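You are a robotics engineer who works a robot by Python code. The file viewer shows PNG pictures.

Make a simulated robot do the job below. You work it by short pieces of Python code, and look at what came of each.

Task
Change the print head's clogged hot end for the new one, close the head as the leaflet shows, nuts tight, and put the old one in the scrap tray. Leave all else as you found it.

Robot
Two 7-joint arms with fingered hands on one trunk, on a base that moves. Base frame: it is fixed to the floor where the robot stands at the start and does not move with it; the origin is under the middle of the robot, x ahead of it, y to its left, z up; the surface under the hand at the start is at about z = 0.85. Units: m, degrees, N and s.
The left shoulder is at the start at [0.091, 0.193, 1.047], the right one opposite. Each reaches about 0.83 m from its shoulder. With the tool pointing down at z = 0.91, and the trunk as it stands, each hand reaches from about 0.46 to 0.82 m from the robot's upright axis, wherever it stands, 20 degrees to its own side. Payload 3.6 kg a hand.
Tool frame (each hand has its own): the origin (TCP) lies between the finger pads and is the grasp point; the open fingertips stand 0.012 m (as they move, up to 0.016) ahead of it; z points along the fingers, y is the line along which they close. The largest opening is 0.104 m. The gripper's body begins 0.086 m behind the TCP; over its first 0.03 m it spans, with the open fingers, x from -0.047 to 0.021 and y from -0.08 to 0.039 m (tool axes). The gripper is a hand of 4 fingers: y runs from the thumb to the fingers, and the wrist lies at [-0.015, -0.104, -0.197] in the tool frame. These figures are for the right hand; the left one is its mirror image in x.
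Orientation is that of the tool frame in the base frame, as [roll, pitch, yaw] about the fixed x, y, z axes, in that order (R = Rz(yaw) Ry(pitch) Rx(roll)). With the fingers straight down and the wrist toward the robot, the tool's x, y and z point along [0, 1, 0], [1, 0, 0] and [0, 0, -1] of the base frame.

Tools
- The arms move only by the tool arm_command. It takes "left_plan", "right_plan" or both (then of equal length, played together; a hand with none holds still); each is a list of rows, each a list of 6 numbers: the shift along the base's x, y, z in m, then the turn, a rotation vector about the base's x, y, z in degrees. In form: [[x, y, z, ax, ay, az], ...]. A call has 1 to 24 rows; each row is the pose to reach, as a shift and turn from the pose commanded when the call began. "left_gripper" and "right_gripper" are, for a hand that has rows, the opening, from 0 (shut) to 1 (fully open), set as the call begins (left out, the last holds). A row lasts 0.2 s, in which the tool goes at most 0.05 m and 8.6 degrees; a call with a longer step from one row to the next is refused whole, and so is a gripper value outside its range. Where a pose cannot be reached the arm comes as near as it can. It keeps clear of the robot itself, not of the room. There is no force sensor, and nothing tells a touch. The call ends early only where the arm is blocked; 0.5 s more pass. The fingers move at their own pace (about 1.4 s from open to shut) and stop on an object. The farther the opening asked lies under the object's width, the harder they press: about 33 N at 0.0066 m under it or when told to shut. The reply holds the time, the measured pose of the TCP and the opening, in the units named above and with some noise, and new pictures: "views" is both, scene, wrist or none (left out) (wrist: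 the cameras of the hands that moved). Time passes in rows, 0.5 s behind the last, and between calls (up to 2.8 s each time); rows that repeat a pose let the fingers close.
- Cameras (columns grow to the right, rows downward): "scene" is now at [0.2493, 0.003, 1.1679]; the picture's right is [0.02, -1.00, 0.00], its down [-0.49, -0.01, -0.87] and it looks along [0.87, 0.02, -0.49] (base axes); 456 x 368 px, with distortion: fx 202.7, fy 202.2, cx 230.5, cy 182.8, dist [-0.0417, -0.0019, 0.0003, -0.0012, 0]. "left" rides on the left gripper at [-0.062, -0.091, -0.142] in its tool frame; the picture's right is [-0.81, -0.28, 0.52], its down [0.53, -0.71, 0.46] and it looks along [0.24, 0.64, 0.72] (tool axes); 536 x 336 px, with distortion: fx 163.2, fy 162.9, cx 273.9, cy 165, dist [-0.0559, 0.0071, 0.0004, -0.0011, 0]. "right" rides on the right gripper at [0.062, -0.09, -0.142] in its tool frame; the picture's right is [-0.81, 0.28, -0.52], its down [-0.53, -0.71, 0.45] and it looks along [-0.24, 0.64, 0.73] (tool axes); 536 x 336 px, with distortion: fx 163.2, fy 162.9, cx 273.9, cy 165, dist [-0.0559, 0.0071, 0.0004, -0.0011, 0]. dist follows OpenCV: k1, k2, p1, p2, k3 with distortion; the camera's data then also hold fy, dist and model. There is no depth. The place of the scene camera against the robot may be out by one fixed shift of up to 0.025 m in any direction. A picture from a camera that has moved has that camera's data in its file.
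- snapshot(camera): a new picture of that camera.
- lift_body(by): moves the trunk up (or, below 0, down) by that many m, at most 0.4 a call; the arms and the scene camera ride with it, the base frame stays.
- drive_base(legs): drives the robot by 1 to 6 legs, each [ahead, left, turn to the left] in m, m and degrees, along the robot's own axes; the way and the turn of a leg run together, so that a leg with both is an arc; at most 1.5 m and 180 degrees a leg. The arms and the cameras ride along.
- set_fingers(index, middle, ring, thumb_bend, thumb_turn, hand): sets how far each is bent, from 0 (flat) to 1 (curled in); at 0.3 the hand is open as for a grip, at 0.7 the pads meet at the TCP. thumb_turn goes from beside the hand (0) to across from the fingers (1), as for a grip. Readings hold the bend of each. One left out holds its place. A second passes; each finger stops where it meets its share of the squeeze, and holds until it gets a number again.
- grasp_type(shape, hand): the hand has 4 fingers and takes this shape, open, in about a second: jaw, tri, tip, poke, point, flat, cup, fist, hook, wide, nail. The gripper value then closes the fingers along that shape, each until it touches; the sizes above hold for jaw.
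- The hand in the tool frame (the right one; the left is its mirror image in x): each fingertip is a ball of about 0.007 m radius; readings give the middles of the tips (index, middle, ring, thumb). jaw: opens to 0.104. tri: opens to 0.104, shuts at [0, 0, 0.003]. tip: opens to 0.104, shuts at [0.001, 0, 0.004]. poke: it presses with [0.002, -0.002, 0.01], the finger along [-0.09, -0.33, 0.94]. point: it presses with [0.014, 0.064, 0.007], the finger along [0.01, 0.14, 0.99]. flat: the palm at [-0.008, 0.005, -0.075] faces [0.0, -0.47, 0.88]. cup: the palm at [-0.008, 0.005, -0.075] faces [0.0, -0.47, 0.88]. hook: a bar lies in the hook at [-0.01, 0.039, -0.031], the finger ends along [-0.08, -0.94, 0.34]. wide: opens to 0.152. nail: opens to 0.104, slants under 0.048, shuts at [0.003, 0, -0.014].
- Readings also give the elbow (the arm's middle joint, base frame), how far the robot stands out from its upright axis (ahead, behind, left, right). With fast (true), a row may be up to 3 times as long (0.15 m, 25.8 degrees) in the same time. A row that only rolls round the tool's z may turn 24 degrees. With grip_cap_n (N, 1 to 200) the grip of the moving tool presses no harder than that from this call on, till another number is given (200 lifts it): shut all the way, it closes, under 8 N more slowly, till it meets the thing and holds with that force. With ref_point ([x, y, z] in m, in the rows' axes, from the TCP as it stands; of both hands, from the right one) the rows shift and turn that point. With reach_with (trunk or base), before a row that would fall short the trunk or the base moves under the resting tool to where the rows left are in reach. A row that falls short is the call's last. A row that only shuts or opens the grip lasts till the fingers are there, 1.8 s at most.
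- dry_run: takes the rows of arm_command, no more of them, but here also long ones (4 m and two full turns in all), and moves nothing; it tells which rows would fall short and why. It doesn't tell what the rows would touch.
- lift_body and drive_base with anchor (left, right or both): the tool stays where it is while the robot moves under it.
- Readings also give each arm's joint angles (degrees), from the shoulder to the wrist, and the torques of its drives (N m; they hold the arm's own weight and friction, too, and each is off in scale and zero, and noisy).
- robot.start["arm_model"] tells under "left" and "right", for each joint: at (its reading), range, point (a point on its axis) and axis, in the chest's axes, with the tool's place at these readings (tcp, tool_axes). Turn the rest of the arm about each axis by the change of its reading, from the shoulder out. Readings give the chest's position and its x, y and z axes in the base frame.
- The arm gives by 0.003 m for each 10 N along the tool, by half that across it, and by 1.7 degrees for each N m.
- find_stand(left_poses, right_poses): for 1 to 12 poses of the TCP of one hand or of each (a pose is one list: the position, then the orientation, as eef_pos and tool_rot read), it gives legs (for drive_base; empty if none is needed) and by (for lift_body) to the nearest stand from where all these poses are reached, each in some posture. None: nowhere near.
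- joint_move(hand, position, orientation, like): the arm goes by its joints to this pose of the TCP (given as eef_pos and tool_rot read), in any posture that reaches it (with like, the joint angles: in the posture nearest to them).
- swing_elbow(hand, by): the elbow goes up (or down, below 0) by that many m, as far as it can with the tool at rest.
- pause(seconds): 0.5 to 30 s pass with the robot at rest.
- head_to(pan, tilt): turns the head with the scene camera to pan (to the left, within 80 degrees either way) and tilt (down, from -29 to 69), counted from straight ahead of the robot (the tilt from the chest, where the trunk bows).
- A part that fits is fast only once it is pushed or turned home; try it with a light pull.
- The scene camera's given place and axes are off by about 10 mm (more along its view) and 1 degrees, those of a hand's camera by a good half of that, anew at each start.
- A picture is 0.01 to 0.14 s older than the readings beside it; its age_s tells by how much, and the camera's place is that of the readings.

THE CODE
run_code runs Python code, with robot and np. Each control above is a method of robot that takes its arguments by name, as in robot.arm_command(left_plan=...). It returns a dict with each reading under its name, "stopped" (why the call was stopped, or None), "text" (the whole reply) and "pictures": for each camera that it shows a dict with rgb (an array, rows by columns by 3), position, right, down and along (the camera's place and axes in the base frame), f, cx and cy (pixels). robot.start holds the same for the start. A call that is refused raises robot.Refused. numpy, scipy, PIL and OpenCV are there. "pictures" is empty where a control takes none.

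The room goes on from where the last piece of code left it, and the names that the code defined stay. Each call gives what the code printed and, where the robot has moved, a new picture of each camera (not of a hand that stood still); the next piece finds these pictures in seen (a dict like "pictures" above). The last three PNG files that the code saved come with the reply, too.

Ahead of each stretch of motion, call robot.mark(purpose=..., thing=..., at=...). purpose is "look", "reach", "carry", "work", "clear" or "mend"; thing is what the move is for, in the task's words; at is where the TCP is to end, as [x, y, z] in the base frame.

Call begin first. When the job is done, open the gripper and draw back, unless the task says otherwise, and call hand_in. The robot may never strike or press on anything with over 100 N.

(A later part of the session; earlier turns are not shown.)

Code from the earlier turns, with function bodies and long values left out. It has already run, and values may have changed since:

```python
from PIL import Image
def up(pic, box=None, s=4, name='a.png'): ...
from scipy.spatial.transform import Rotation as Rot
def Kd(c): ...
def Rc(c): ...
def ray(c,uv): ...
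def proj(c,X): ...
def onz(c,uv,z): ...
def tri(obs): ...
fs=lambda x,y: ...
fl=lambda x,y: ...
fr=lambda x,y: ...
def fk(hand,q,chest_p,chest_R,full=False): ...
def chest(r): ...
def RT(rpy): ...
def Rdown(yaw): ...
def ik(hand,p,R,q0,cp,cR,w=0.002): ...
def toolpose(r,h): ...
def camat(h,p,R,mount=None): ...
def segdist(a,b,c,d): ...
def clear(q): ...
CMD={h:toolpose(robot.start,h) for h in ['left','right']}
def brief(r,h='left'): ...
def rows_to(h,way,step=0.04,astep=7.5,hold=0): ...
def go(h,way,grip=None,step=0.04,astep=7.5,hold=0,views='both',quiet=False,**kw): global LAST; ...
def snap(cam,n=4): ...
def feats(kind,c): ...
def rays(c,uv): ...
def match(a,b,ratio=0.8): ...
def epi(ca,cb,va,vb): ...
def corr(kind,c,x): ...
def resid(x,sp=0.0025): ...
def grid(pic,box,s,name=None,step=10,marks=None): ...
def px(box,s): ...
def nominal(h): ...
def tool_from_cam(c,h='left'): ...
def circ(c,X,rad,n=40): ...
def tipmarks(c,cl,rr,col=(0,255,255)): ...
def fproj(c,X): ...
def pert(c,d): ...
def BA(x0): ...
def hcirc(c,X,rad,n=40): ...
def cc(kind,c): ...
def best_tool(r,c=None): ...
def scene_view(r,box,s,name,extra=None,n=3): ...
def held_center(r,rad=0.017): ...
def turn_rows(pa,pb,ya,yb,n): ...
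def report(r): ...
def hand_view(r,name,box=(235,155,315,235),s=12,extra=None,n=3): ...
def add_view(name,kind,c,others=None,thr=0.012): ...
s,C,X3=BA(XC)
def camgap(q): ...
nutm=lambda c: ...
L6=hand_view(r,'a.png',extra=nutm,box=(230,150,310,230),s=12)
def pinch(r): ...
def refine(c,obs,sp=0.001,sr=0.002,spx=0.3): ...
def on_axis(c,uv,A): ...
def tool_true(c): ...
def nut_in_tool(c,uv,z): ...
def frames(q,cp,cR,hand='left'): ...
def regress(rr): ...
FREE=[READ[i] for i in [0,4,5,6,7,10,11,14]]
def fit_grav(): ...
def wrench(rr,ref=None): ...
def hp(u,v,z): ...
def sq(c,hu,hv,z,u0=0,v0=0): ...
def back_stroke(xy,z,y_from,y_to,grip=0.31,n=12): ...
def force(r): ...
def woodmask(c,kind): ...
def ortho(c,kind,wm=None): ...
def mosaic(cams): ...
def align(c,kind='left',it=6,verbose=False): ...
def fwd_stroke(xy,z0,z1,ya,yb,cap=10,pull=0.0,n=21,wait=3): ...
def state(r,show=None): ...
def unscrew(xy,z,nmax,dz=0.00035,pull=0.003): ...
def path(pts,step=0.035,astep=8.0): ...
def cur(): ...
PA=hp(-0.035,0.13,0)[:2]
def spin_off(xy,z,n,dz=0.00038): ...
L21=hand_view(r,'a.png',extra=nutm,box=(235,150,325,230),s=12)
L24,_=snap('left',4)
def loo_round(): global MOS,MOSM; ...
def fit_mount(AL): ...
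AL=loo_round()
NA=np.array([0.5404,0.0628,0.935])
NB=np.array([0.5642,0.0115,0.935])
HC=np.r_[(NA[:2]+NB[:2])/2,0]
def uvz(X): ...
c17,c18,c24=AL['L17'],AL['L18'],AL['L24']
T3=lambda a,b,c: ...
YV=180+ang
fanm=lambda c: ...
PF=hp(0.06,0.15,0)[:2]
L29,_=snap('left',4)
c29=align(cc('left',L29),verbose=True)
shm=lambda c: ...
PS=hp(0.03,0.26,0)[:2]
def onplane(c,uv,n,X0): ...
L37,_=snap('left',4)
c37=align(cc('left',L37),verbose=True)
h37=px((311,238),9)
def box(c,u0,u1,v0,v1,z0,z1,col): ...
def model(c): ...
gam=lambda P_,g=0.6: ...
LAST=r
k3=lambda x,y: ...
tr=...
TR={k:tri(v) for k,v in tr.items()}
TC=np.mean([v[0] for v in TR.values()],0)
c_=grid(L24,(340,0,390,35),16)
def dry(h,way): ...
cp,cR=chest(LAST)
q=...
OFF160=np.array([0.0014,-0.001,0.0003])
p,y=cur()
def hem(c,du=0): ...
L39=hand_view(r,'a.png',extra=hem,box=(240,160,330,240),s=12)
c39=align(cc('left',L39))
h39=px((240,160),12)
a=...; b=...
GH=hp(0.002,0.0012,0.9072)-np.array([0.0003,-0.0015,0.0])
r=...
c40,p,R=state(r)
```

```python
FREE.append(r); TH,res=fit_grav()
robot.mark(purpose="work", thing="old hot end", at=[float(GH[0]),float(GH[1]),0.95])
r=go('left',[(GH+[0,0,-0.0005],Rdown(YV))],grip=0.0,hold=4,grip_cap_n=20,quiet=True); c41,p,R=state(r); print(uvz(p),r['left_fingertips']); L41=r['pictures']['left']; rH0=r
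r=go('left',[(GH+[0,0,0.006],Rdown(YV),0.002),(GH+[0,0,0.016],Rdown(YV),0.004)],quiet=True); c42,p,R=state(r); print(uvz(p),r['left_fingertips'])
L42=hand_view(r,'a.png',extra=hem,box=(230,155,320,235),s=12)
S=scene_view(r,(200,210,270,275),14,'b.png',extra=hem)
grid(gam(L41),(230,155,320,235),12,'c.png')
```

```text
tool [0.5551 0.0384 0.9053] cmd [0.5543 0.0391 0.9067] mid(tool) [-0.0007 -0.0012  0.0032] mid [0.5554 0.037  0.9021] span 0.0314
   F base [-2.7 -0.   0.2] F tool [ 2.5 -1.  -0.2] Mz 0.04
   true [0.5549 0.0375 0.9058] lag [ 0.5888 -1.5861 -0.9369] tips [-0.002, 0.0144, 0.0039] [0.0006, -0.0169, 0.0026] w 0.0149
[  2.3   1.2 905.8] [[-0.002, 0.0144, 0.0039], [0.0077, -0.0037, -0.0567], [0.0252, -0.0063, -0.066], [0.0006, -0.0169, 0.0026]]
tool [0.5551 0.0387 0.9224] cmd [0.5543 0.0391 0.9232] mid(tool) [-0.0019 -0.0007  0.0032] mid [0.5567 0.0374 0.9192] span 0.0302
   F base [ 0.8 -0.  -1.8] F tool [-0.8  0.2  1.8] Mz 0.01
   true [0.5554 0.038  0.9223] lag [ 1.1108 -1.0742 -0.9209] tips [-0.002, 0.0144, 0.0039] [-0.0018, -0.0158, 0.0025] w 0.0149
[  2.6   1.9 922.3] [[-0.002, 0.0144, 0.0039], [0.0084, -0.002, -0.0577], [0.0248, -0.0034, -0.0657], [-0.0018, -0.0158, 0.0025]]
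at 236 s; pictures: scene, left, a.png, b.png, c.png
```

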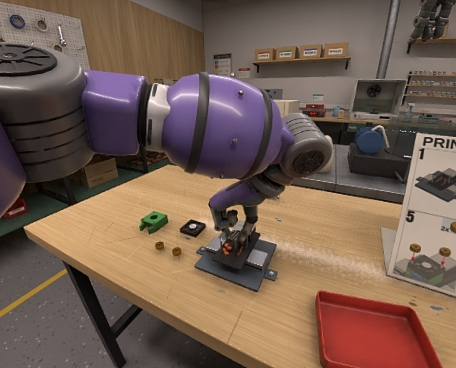

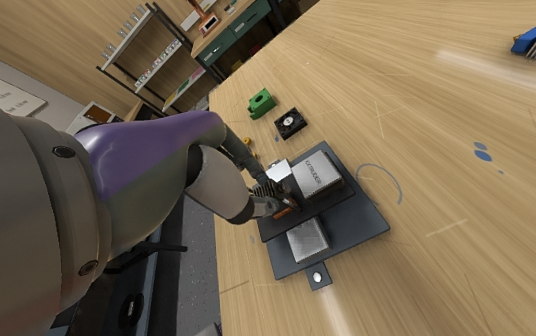

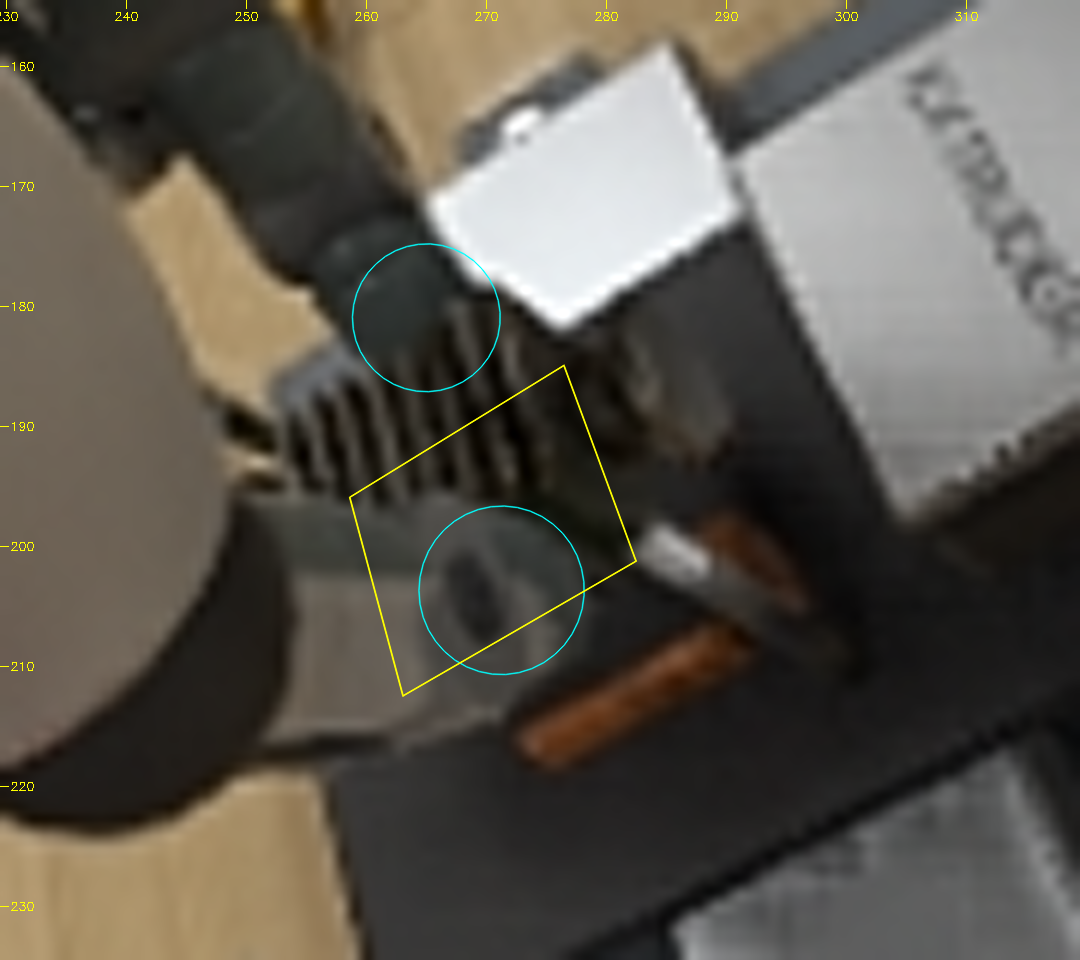

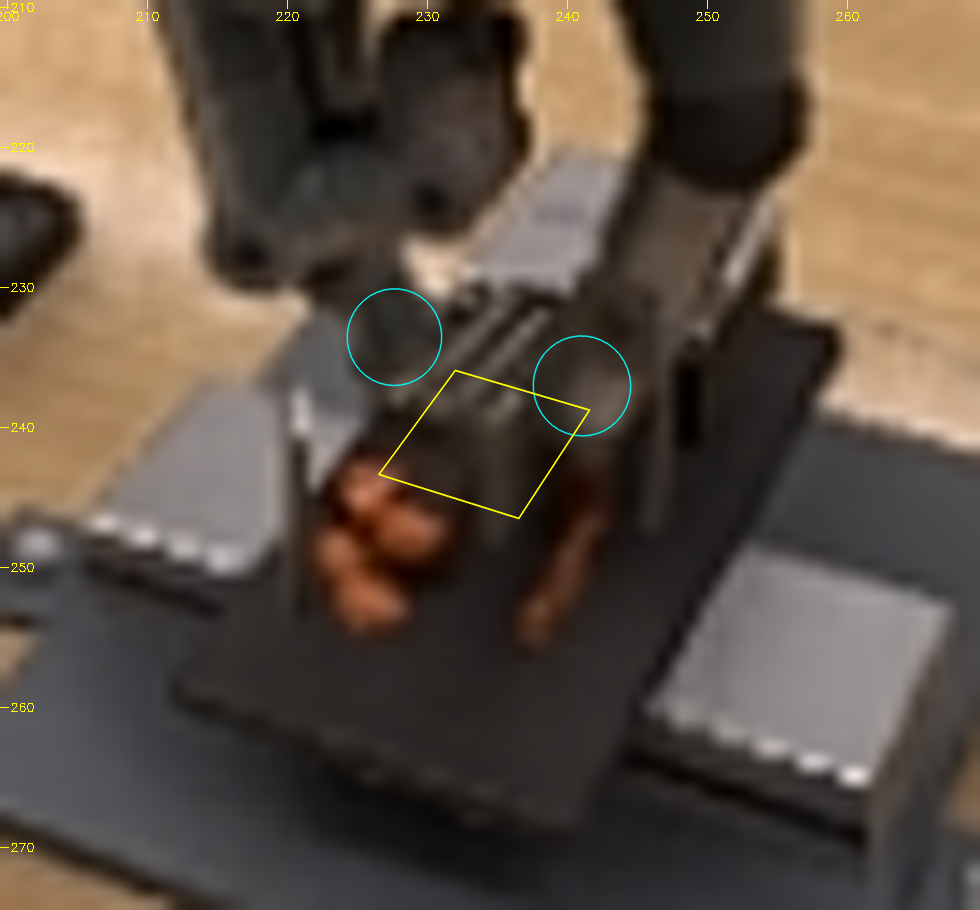

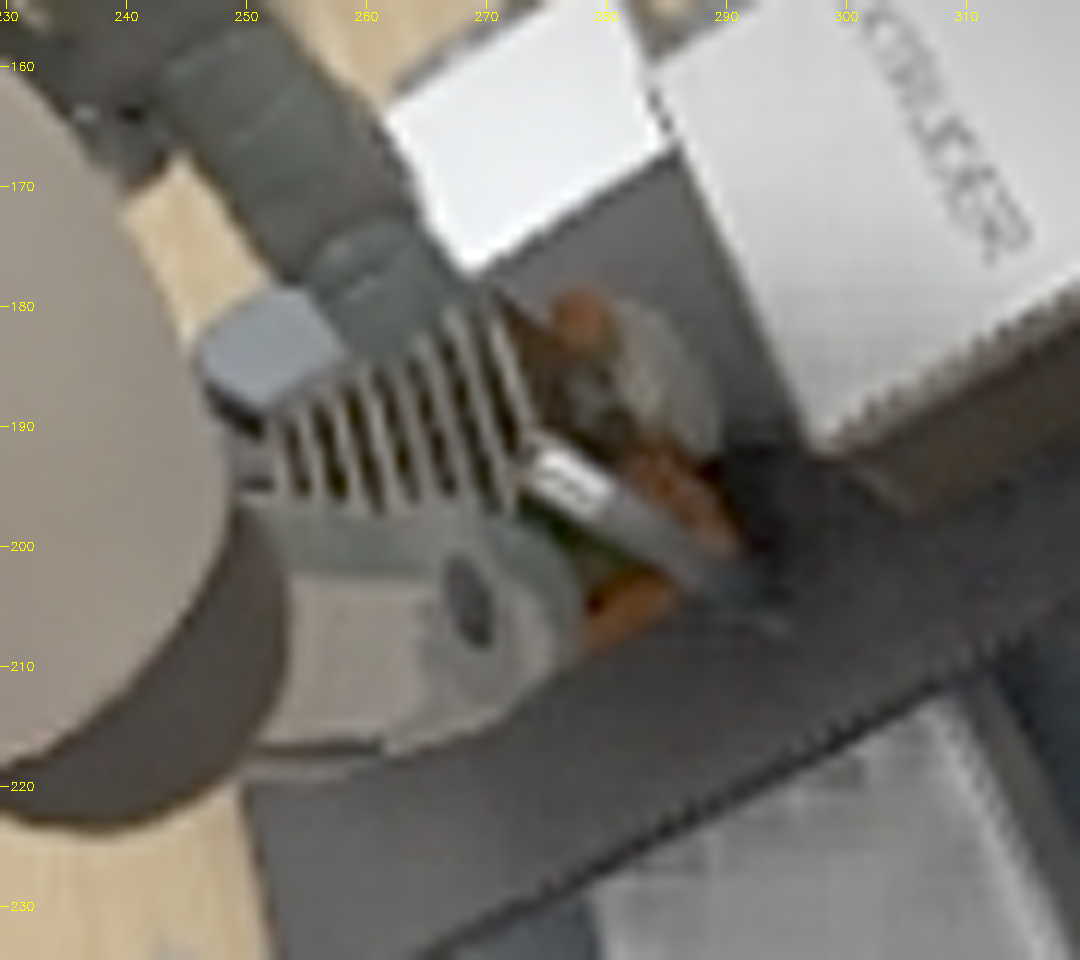

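```python
FREE.append(r); TH,res=fit_grav()
PT=np.array([0.409,-0.165])
robot.mark(purpose="carry", thing="old hot end", at=[float(PT[0]),float(PT[1]),0.876])
p,y=cur()
way=path([(p,y),(p+[0,0,0.022],y),(p+[-0.012,-0.02,0.04],y-8),([0.47,-0.09,0.955],115),(np.r_[PT+[0.004,0.005],0.92],85),(np.r_[PT,0.89],81),(np.r_[PT,0.88],81),(np.r_[PT,0.876],81)])
print(len(way),dry('left',[(w[0],w[1]) for w in way]).split('\n')[0])
r=go('left',way,astep=8.6); force(r)
L43=hand_view(r,'a.png',box=(180,110,380,290),s=5)
```

```text
15 every row is in reach
t 239.5 stopped None left [0.4095, -0.1654, 0.8757] [-179.9, -0.2, 81.0] w 0.0152 bend [0.64, 1.0, 1.0, 0.63, 1.0]
  q [130.4, -4.2, -93.9, 109.1, 58.7, -93.5, 104.7] tau [13.81, 0.28, 7.27, -1.0, -0.58, -0.08, 0.14]
  tips [[-0.002, 0.0144, 0.0039], [0.0078, -0.0015, -0.0591], [0.0248, -0.0034, -0.0657], [-0.0025, -0.0161, 0.0032]] chest [0.0702, -0.0005, 1.0825] base [0.0034, 0.0, 0.1]
   F base [-0.7  0.6  0.8] F tool [ 0.4 -0.8 -0.8] Mz -0.02
at 239 s; pictures: scene, left, a.png
```

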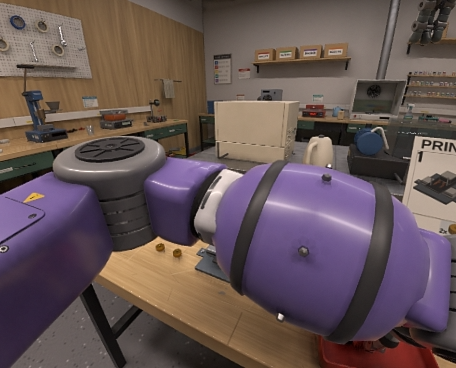

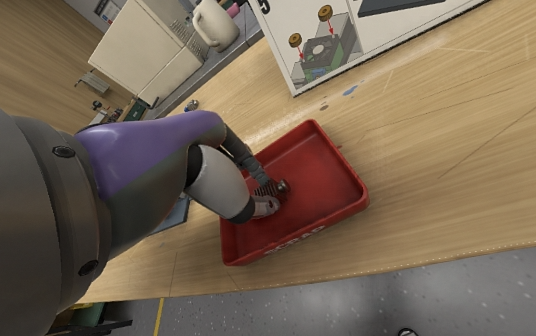

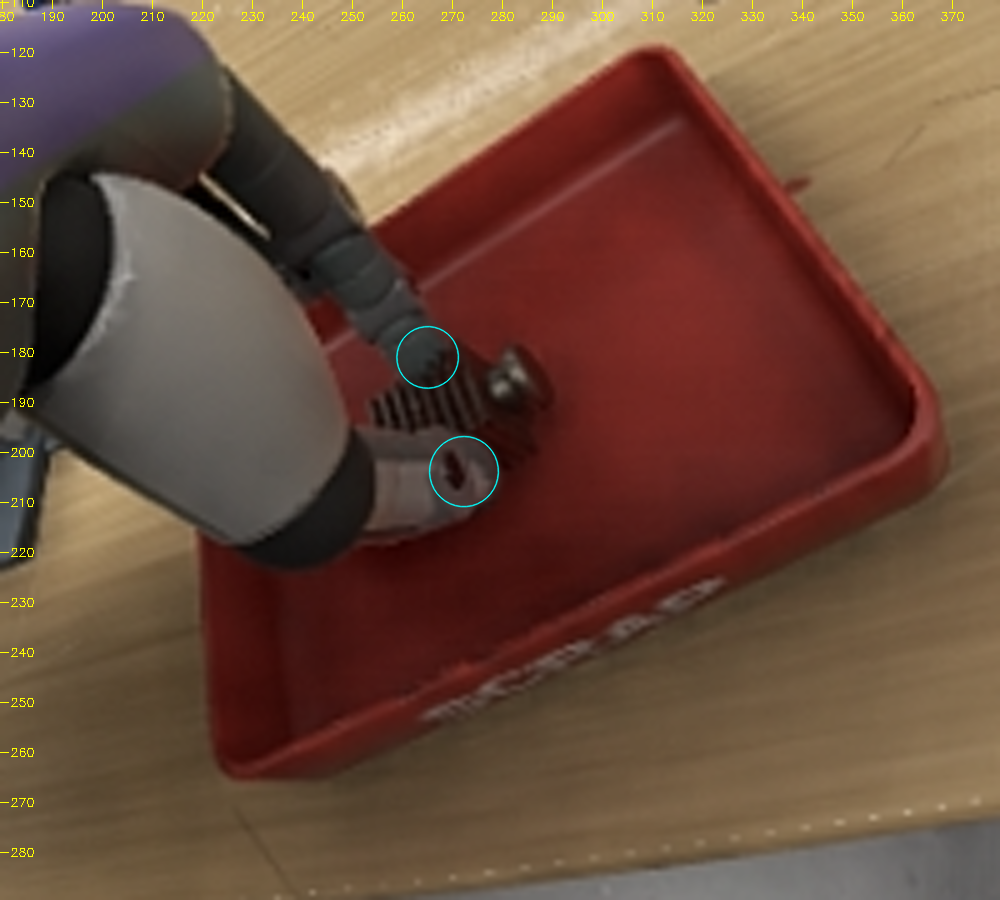

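```python
a29=px((275,40),16); a37=px((480,22),13); a24=px((340,0),16); a4=px((455,15),13)
c4=AL['L4']
X,e=tri([(c29,a29(113,438)),(c37,a37(97,305)),(c24,a24(142,390)),(c4,a4(82,331))]); print('nozzle',X,e); NZ=X
for n,uv in [('fin1 near',(333,312)),('fin1 far',(503,168)),('fin8 near',(690,320)),('fin8 far',(886,150))]: print(n,onz(c4,a4(*uv),0.8712))
F1=(onz(c4,a4(333,312),0.8712)+onz(c4,a4(503,168),0.8712))/2; F8=(onz(c4,a4(690,320),0.8712)+onz(c4,a4(886,150),0.8712))/2
HN=(F1+F8)/2; d=F1-F8; yN=np.degrees(np.arctan2(d[1],d[0])); d2=NZ-HN; print(HN,yN,np.degrees(np.arctan2(d2[1],d2[0])),np.linalg.norm(d2[:2]))
cp,cR=chest(LAST)
def test_stand(dx,dy,th=0,verbose=True):
    Rz=Rot.from_euler('z',th,degrees=True).as_matrix(); c1=Rz@cp+[dx,dy,0]; R1_=Rz@cR
    q=np.array([148.,7,-108,82,92,-107,137]); out=[]
    for nm,p,y in [('over new',np.r_[HN[:2],0.93],yN),('new',np.r_[HN[:2],0.869],yN),('seat',hp(0,0,0.95),160),('seat',hp(0,0,0.905),160),('shroud',np.r_[PS,0.871],160),('fan',np.r_[PF,0.862],70),('fan in',hp(0,0,0.923),70),('nut',np.r_[PA,0.863],98),('A180',NA,180),('A90',NA,90),('A0',NA,0),('B0',NB,0),('B90',NB,90),('B180',NB,180)]:
        q,e1,e2=ik('left',p,Rdown(y),q,c1,R1_); out.append((nm,round(e1*1000),q[[1,3,5]].round(0).tolist()))
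    print(dx,dy,th,out)
for dx,dy in [(0.12,-0.05),(0.15,-0.05),(0.12,-0.12),(0.18,0)]: test_stand(dx,dy)
print(robot.find_stand(left_poses=[[float(HN[0]),float(HN[1]),0.869,180,0,float(yN)],[float(HC[0]),float(HC[1]),0.905,180,0,160]])['text'])
print(LAST['stands out'])
up(L21,(0,150,268,336),4,'a.png'); up(L6,(380,0,536,260),4,'b.png')
```

```text
nozzle [ 0.8749 -0.0357  0.8625] [0.001, 0.0004, 0.0003, 0.0006]
fin1 near [ 0.8587 -0.0553  0.8712]
fin1 far [ 0.8783 -0.0632  0.8712]
fin8 near [ 0.8509 -0.079   0.8712]
fin8 far [ 0.8713 -0.0865  0.8712]
[ 0.8648 -0.071   0.8712] 72.50414565008222 73.98989441571437 0.03676115766651559
0.12 -0.05 0 [('over new', 0, [0.0, 35.0, -57.0]), ('new', 0, [1.0, 37.0, -51.0]), ('seat', 0, [13.0, 117.0, -92.0]), ('seat', 0, [11.0, 119.0, -88.0]), ('shroud', 0, [39.0, 104.0, -76.0]), ('fan', 0, [52.0, 116.0, -32.0]), ('fan in', 0, [45.0, 140.0, -53.0]), ('nut', 0, [64.0, 142.0, -66.0]), ('A180', 0, [13.0, 115.0, -91.0]), ('A90', 0, [45.0, 143.0, -69.0]), ('A0', 0, [60.0, 119.0, -62.0]), ('B0', 0, [50.0, 113.0, -58.0]), ('B90', 0, [39.0, 135.0, -91.0]), ('B180', 0, [12.0, 103.0, -108.0])]
0.15 -0.05 0 [('over new', 0, [8.0, 54.0, -57.0]), ('new', 0, [8.0, 55.0, -51.0]), ('seat', 0, [15.0, 123.0, -93.0]), ('seat', 0, [12.0, 124.0, -89.0]), ('shroud', 0, [43.0, 112.0, -79.0]), ('fan', 0, [57.0, 123.0, -36.0]), ('fan in', 3, [46.0, 144.0, -56.0]), ('nut', 9, [66.0, 144.0, -67.0]), ('A180', 1, [15.0, 121.0, -93.0]), ('A90', 11, [44.0, 144.0, -72.0]), ('A0', 0, [63.0, 126.0, -60.0]), ('B0', 0, [52.0, 121.0, -56.0]), ('B90', 0, [39.0, 141.0, -91.0]), ('B180', 0, [7.0, 109.0, -96.0])]
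0.12 -0.12 0 [('over new', 0, [12.0, 47.0, -56.0]), ('new', 0, [13.0, 48.0, -50.0]), ('seat', 0, [27.0, 125.0, -95.0]), ('seat', 0, [26.0, 126.0, -91.0]), ('shroud', 0, [50.0, 101.0, -76.0]), ('fan', 0, [66.0, 112.0, -37.0]), ('fan in', 0, [63.0, 141.0, -56.0]), ('nut', 0, [84.0, 138.0, -68.0]), ('A180', 0, [27.0, 122.0, -95.0]), ('A90', 2, [64.0, 144.0, -72.0]), ('A0', 0, [70.0, 116.0, -67.0]), ('B0', 0, [60.0, 113.0, -62.0]), ('B90', 0, [55.0, 139.0, -85.0]), ('B180', 0, [25.0, 112.0, -113.0])]
0.18 0 0 [('over new', 0, [4.0, 59.0, -58.0]), ('new', 0, [4.0, 60.0, -53.0]), ('seat', 0, [6.0, 120.0, -93.0]), ('seat', 0, [3.0, 122.0, -89.0]), ('shroud', 0, [36.0, 119.0, -79.0]), ('fan', 0, [49.0, 131.0, -38.0]), ('fan in', 8, [32.0, 144.0, -58.0]), ('nut', 24, [47.0, 144.0, -65.0]), ('A180', 7, [6.0, 116.0, -92.0]), ('A90', 13, [30.0, 144.0, -73.0]), ('A0', 0, [57.0, 132.0, -56.0]), ('B0', 0, [45.0, 125.0, -53.0]), ('B90', 0, [25.0, 140.0, -93.0]), ('B180', 1, [-4.0, 106.0, -91.0])]
legs: [[0.225, -0.075, 0.0]]
by: 0.0
[0.606, 0.284, 0.26, 0.431]
at 239 s; pictures: scene, a.png, b.png
```

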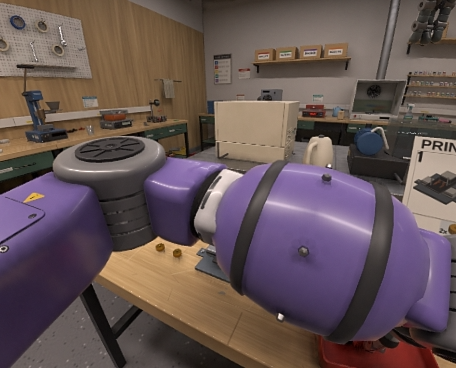

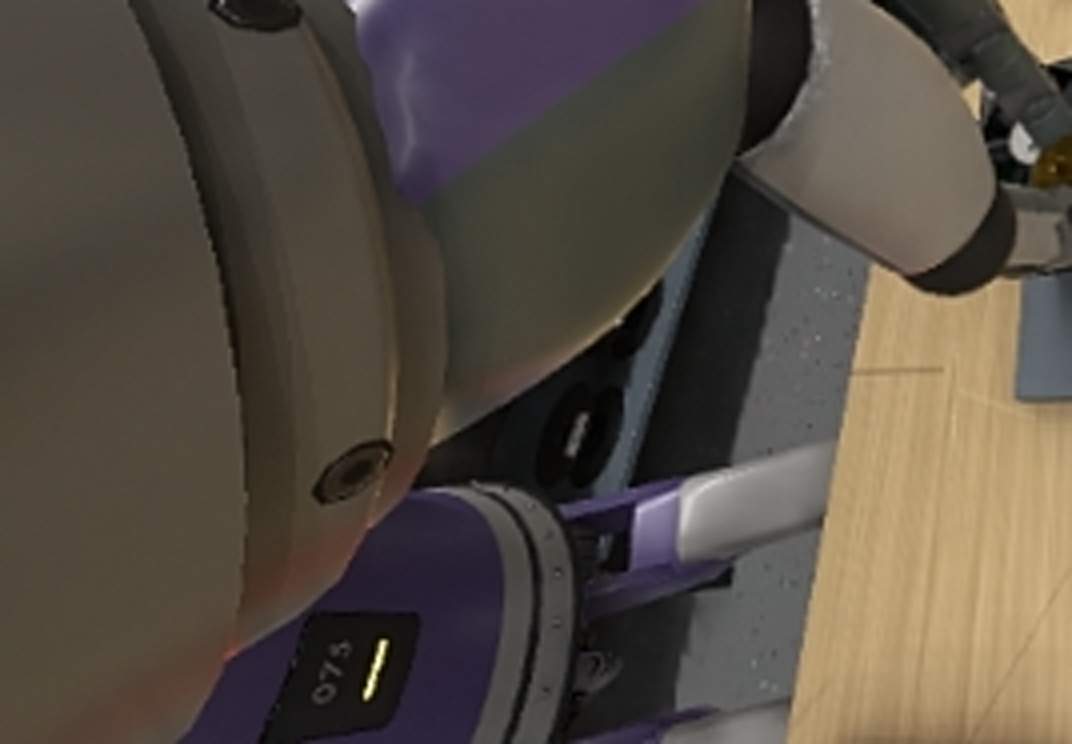

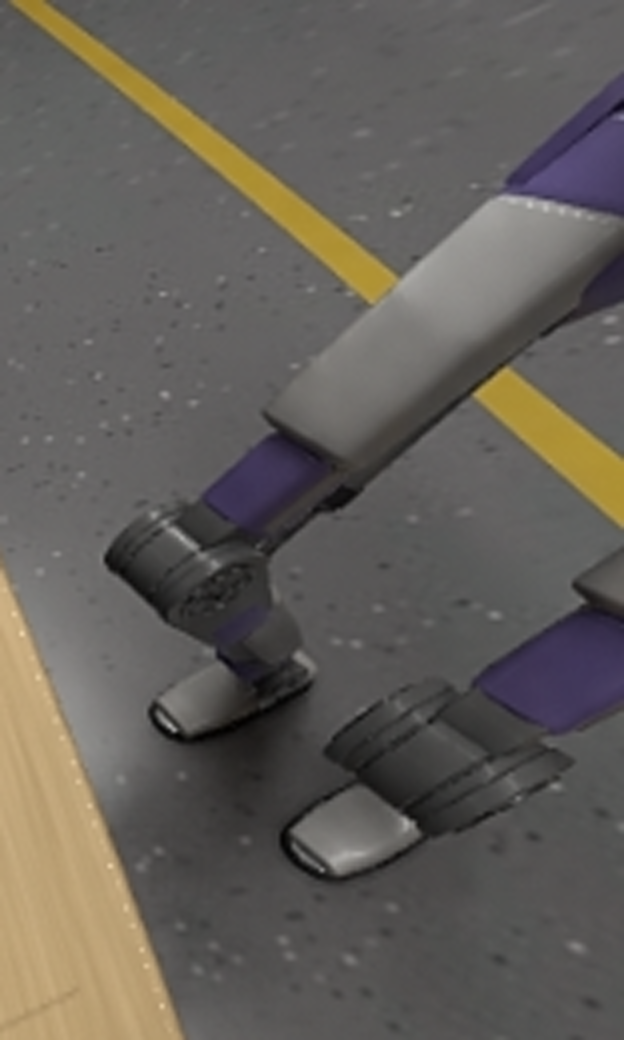

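```python
print('table leg foot',onz(AL['L1'],k3(1310,488),0.0))
robot.mark(purpose="clear", thing="old hot end", at=[float(PT[0]),float(PT[1]),0.925])
r=go('left',[(np.r_[PT,0.8742],Rdown(81))]*2+[(np.r_[PT,0.881],Rdown(81)),(np.r_[PT,0.905],Rdown(81)),(np.r_[PT+[0.004,0],0.925],Rdown(81))],grip=0.36,quiet=True); FREE.append(r)
L44,_=snap('left',2); up(L44,(200,110,400,290),5,'a.png')
yN=73.0; DRV=np.array([0.13,-0.05])
robot.mark(purpose="reach", thing="new hot end", at=[float(HN[0]),float(HN[1]),0.869])
p,y=cur(); pre=np.r_[HN[:2]-DRV,0.93]
way=path([(p,y),([0.48,-0.145,0.955],80),([0.64,-0.075,0.96],76),(pre,yN)],step=0.045)
print(dry('left',[(w[0],w[1]) for w in way]).split('\n')[0])
r=go('left',way,astep=8.6); FREE.append(r); c45,p,R=state(r); L45=r['pictures']['left']
S45,_=snap('scene',5); grid(gam(S45),(205,220,265,275),16,'b.png')
```

```text
table leg foot [ 0.2687 -0.4825  0.    ]
every row is in reach
t 243.2 stopped None left [0.7344, -0.0207, 0.9287] [180.0, -0.1, 72.9] w 0.0378 bend [0.55, 0.93, 0.95, 0.55, 1.0]
  q [128.6, 3.3, -84.3, 42.4, 73.5, -63.1, 24.7] tau [20.99, -0.12, 4.84, 0.32, -0.18, 0.69, 0.12]
  tips [[-0.0001, 0.0254, 0.0041], [0.0081, -0.0044, -0.0473], [0.025, -0.0064, -0.056], [-0.0003, -0.0262, 0.0027]] chest [0.0715, -0.0007, 1.078] base [0.0034, 0.0, 0.1]
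tool [ 0.734  -0.021   0.9291] cmd [ 0.7348 -0.021   0.93  ] mid(tool) [-0.0002 -0.0004  0.0034] mid [ 0.7335 -0.0211  0.9257] span 0.0516
   F base [-1.2  0.2  0.5] F tool [-0.2 -1.2 -0.5] Mz -0.02
   true [ 0.7354 -0.0222  0.9294] lag [ 0.564  -1.221  -0.6214] tips [-0.0001, 0.0254, 0.0041] [-0.0003, -0.0262, 0.0027] w 0.0378
at 243 s; pictures: scene, left, a.png, b.png
```

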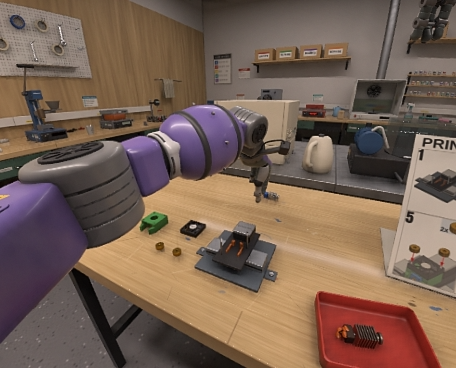

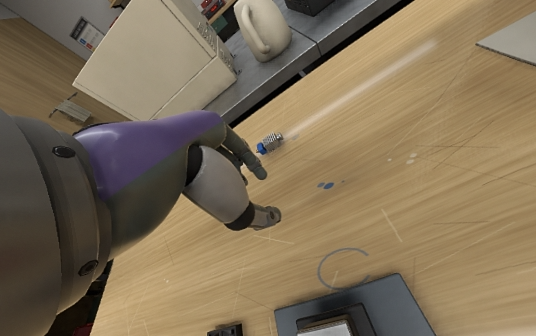

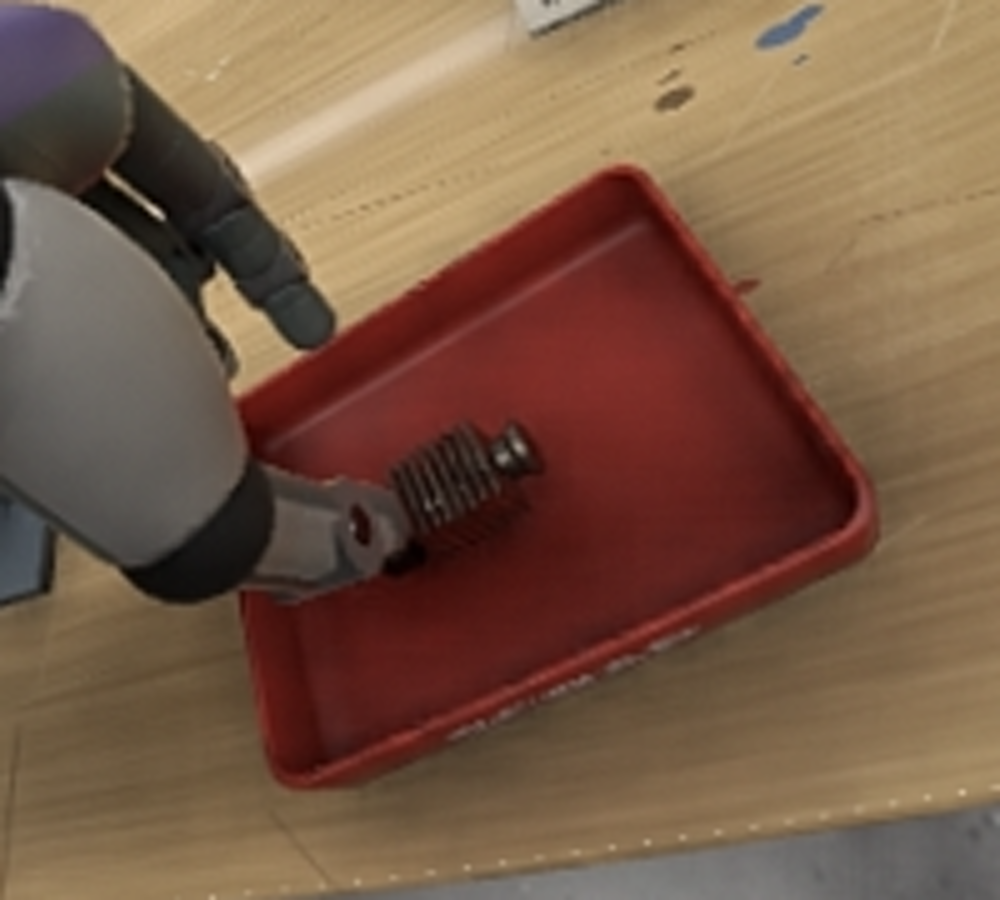

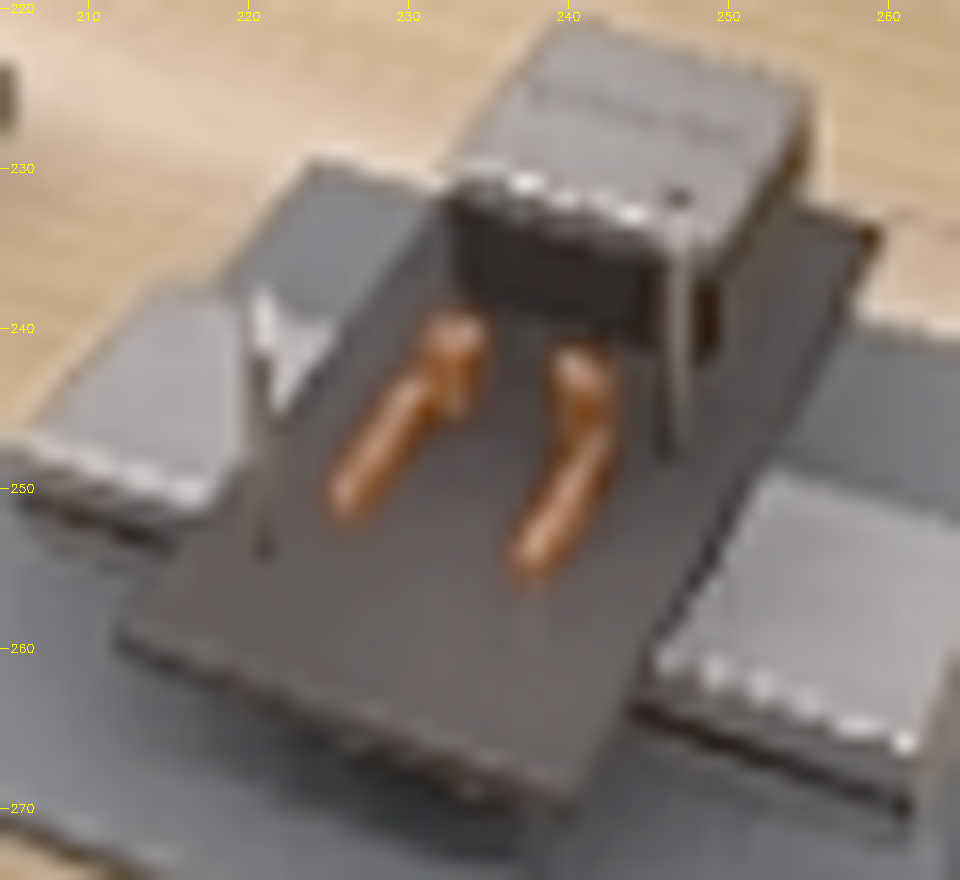

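```python
def drive(leg):
    global LAST
    b0=np.array(LAST['robot x, y, heading']); r=robot.drive_base(legs=[leg]); b1=np.array(r['robot x, y, heading']); LAST=r
    Rz=Rot.from_euler('z',b1[2]-b0[2],degrees=True).as_matrix()
    for h in CMD: CMD[h]=(Rz@(CMD[h][0]-np.r_[b0[:2],0])+np.r_[b1[:2],0],Rz@CMD[h][1])
    print('stopped',r['stopped'],'base',b1,'cmd',CMD['left'][0]); brief(r); return r
r=drive([0.13,-0.05,0.0])
L46,_=snap('left',4); print(tool_from_cam(L46)[0]); c46=align(cc('left',L46),verbose=True)
def nhm(c,P0,yaw,z=0.8712,hl=0.0125,hw=0.0105):
    a=np.array([np.cos(np.radians(yaw)),np.sin(np.radians(yaw)),0]); b=np.array([-a[1],a[0],0]); o=np.r_[P0[:2],z]
    return [(proj(c,[o+a*hl*i+b*hw*j for i,j in [(1,1),(1,-1),(-1,-1),(-1,1),(1,1)]]),(255,255,0),'line')]
grid(L46,(260,175,320,225),18,'a.png',marks=nhm(c46,HN,yN))
```

```text
stopped None base [ 0.1327 -0.0492 -0.2   ] cmd [ 0.864 -0.074  0.93 ]
t 244.9 stopped None left [0.8665, -0.0735, 0.9286] [-179.9, 0.0, 72.9] w 0.0378 bend [0.55, 0.93, 0.95, 0.55, 1.0]
  q [128.5, 3.2, -84.2, 42.1, 73.6, -63.0, 24.7] tau [21.46, -0.56, 4.96, 0.03, -0.12, 0.49, 0.12]
  tips [[-0.0001, 0.0254, 0.0041], [0.0081, -0.0044, -0.0473], [0.025, -0.0064, -0.056], [-0.0003, -0.0262, 0.0027]] chest [0.2041, -0.0504, 1.0793] base [0.1327, -0.0492, -0.2]
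[ 0.8677 -0.074   0.9288]
align [ 0.9  -1.01 -0.45  0.59  0.46  2.98] sd [0.23 0.16 0.16 0.51 1.06 0.17] ncc 0.8 63398
at 245 s; pictures: scene, right, left, a.png
```

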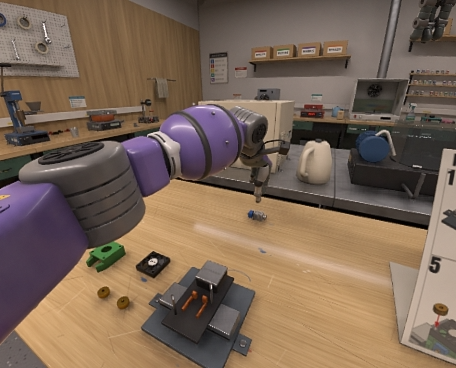

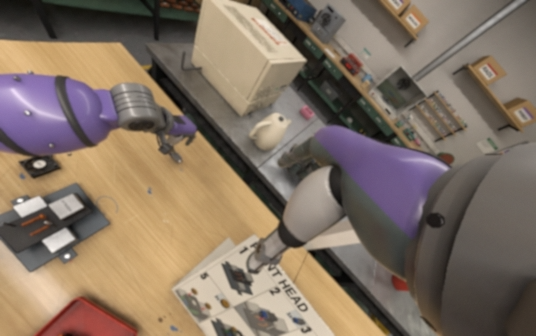

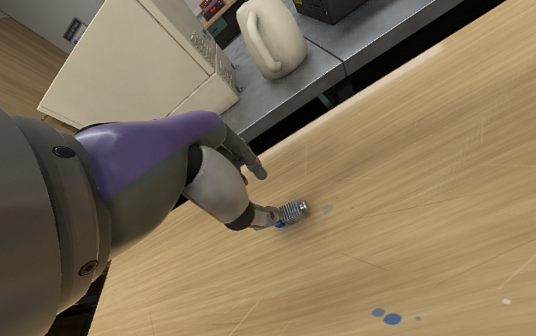

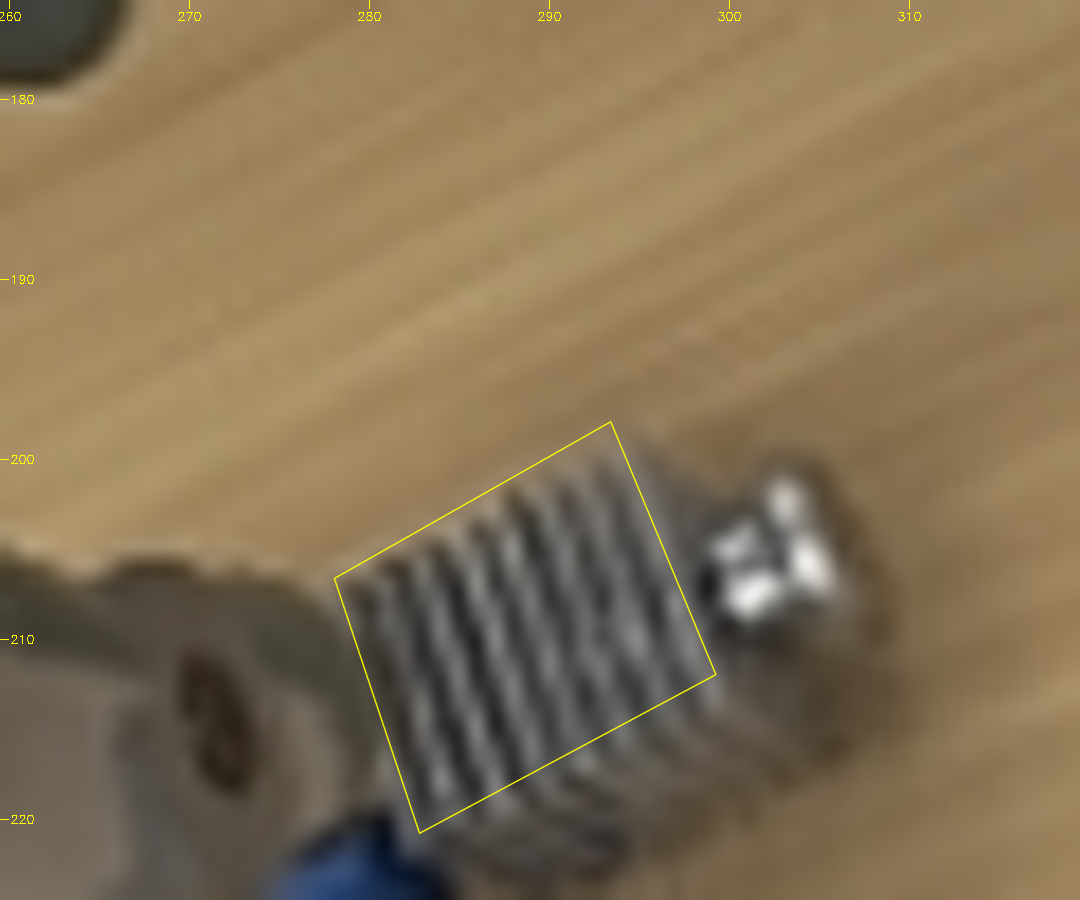

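```python
h46=px((260,175),18)
Q=np.array([onz(c46,h46(*uv),0.871) for uv in [(352,583),(615,448),(716,690),(428,832)]]); print(Q)
HN=Q.mean(0); d=(Q[0]+Q[3]-Q[1]-Q[2]); print(HN,np.degrees(np.arctan2(d[1],d[0])),np.linalg.norm(Q[0]-Q[3]),np.linalg.norm(Q[0]-Q[1]))
p,R=tool_true(c46); yt=Rot.from_matrix(R).as_euler('xyz',degrees=True); print(p,yt)
off=p-CMD['left'][0]; p0,y0=cur(); yoff=yt[2]-y0
ax=np.array([np.cos(np.radians(73)),np.sin(np.radians(73)),0]); ay=np.array([ax[1],-ax[0],0])
GN=np.r_[(HN-0.002*ax+0.001*ay)[:2],0.8700]-off*[1,1,0.5]; yG=73-yoff; print(GN,yG)
r=go('left',[(GN+[0,0,0.03],Rdown(yG)),(GN+[0,0,0.012],Rdown(yG)),(GN+[0,0,0.004],Rdown(yG)),(GN,Rdown(yG))],quiet=True)
c47,p,R=state(r); print(R.T@(HN-p),r['left_joint angles'])
L47=hand_view(r,'a.png',box=(230,155,320,235),s=12); c47=align(cc('left',L47),verbose=True)
grid(L47,(240,165,300,220),18,'a.png',marks=nhm(c47,HN,yN,0.871))
```

```text
[[ 0.8772 -0.0629  0.871 ]
 [ 0.8694 -0.0849  0.871 ]
 [ 0.8503 -0.0792  0.871 ]
 [ 0.8581 -0.0565  0.871 ]]
[ 0.8638 -0.0709  0.871 ] 70.88253349834474 0.020172041005528156 0.023314524710581073
[ 0.8685 -0.0746  0.9284] [-179.8897    0.0041   73.0179]
[ 0.8597 -0.0725  0.8708] 72.68213268649696
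tool [ 0.8623 -0.0728  0.87  ] cmd [ 0.8597 -0.0725  0.8708] mid(tool) [-0.0002 -0.0004  0.0034] mid [ 0.8619 -0.0729  0.8666] span 0.0516
   F base [-0.3  0.3  0. ] F tool [ 0.2 -0.3 -0. ] Mz 0.05
   true [ 0.864  -0.0732  0.8689] lag [ 4.3282 -0.6275 -1.925 ] tips [-0.0001, 0.0254, 0.0041] [-0.0003, -0.0262, 0.0027] w 0.0378
[ 0.0021 -0.0009 -0.0021] [122.7, 5.6, -85.6, 47.3, 68.8, -58.7, 29.2]
align [ 1.65 -0.64 -0.34  0.87  1.65  3.07] sd [0.17 0.18 0.16 0.47 1.06 0.21] ncc 0.83 56640
at 246 s; pictures: scene, left, a.png
```

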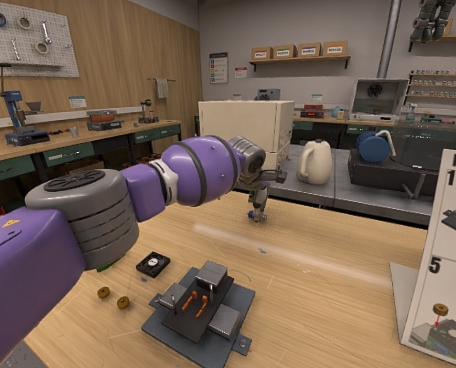

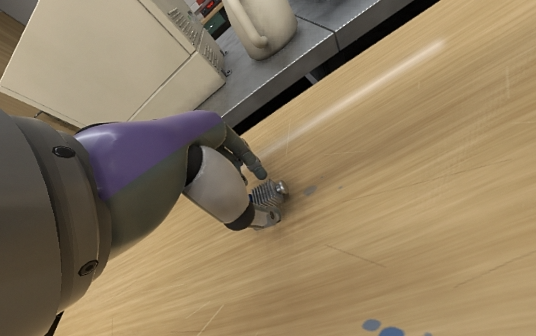

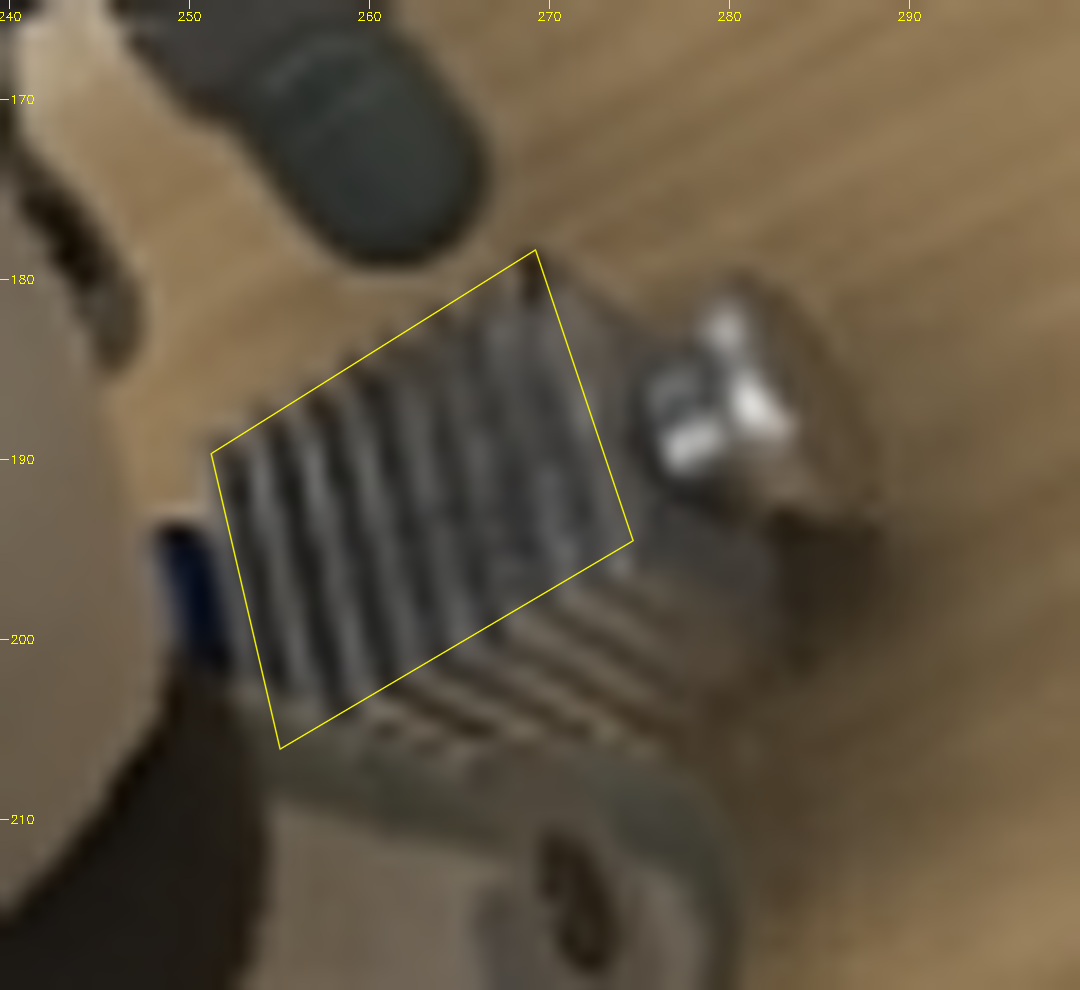

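```python
FREE.append(r)
r=go('left',[(GN+[0,0,0.0005],Rdown(yG))],grip=0.0,hold=4,grip_cap_n=14,quiet=True); c48,p,R=state(r); L48=r['pictures']['left']
robot.mark(purpose="carry", thing="new hot end", at=[float(HC[0]),float(HC[1]),0.905])
r=go('left',[(GN+[0,0,0.006],Rdown(yG)),(GN+[0,0,0.02],Rdown(yG)),(GN+[-0.004,0.002,0.05],Rdown(yG)),(GN+[-0.015,0.006,0.085],Rdown(yG))],quiet=True); c49,p,R=state(r); FREE.append(r)
L49,_=snap('left',5)
a=grid(gam(L48,0.8),(240,168,295,220),14); b=grid(gam(L49,0.8),(240,168,295,220),14); c_=grid(gam(L41),(240,168,295,220),14); d_=grid(gam(L43),(240,168,295,220),14)
Image.fromarray(np.vstack([np.hstack([a,b]),np.hstack([c_,d_])])).save('a.png')
```

```text
tool [ 0.8612 -0.0717  0.8696] cmd [ 0.8597 -0.0725  0.8713] mid(tool) [-0.0013 -0.002   0.0032] mid [ 0.8589 -0.0724  0.8663] span 0.0329
   F base [-0.3  0.1 -0.4] F tool [-0.  -0.3  0.4] Mz -0.01
   true [ 0.8637 -0.0724  0.8688] lag [ 4.0167  0.1173 -2.5049] tips [-0.0025, 0.0144, 0.0039] [0.0, -0.0184, 0.0026] w 0.0166
tool [ 0.8477 -0.0654  0.9552] cmd [ 0.8447 -0.0665  0.9558] mid(tool) [-0.0021 -0.002   0.0037] mid [ 0.8451 -0.0669  0.9515] span 0.0328
   F base [ 0.5 -0.1 -0.6] F tool [0.1 0.5 0.6] Mz 0.07
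   true [ 0.849  -0.0658  0.955 ] lag [ 4.2975  0.7282 -0.7704] tips [-0.0025, 0.0144, 0.0039] [-0.0017, -0.0184, 0.0036] w 0.016
at 250 s; pictures: scene, left, a.png
```

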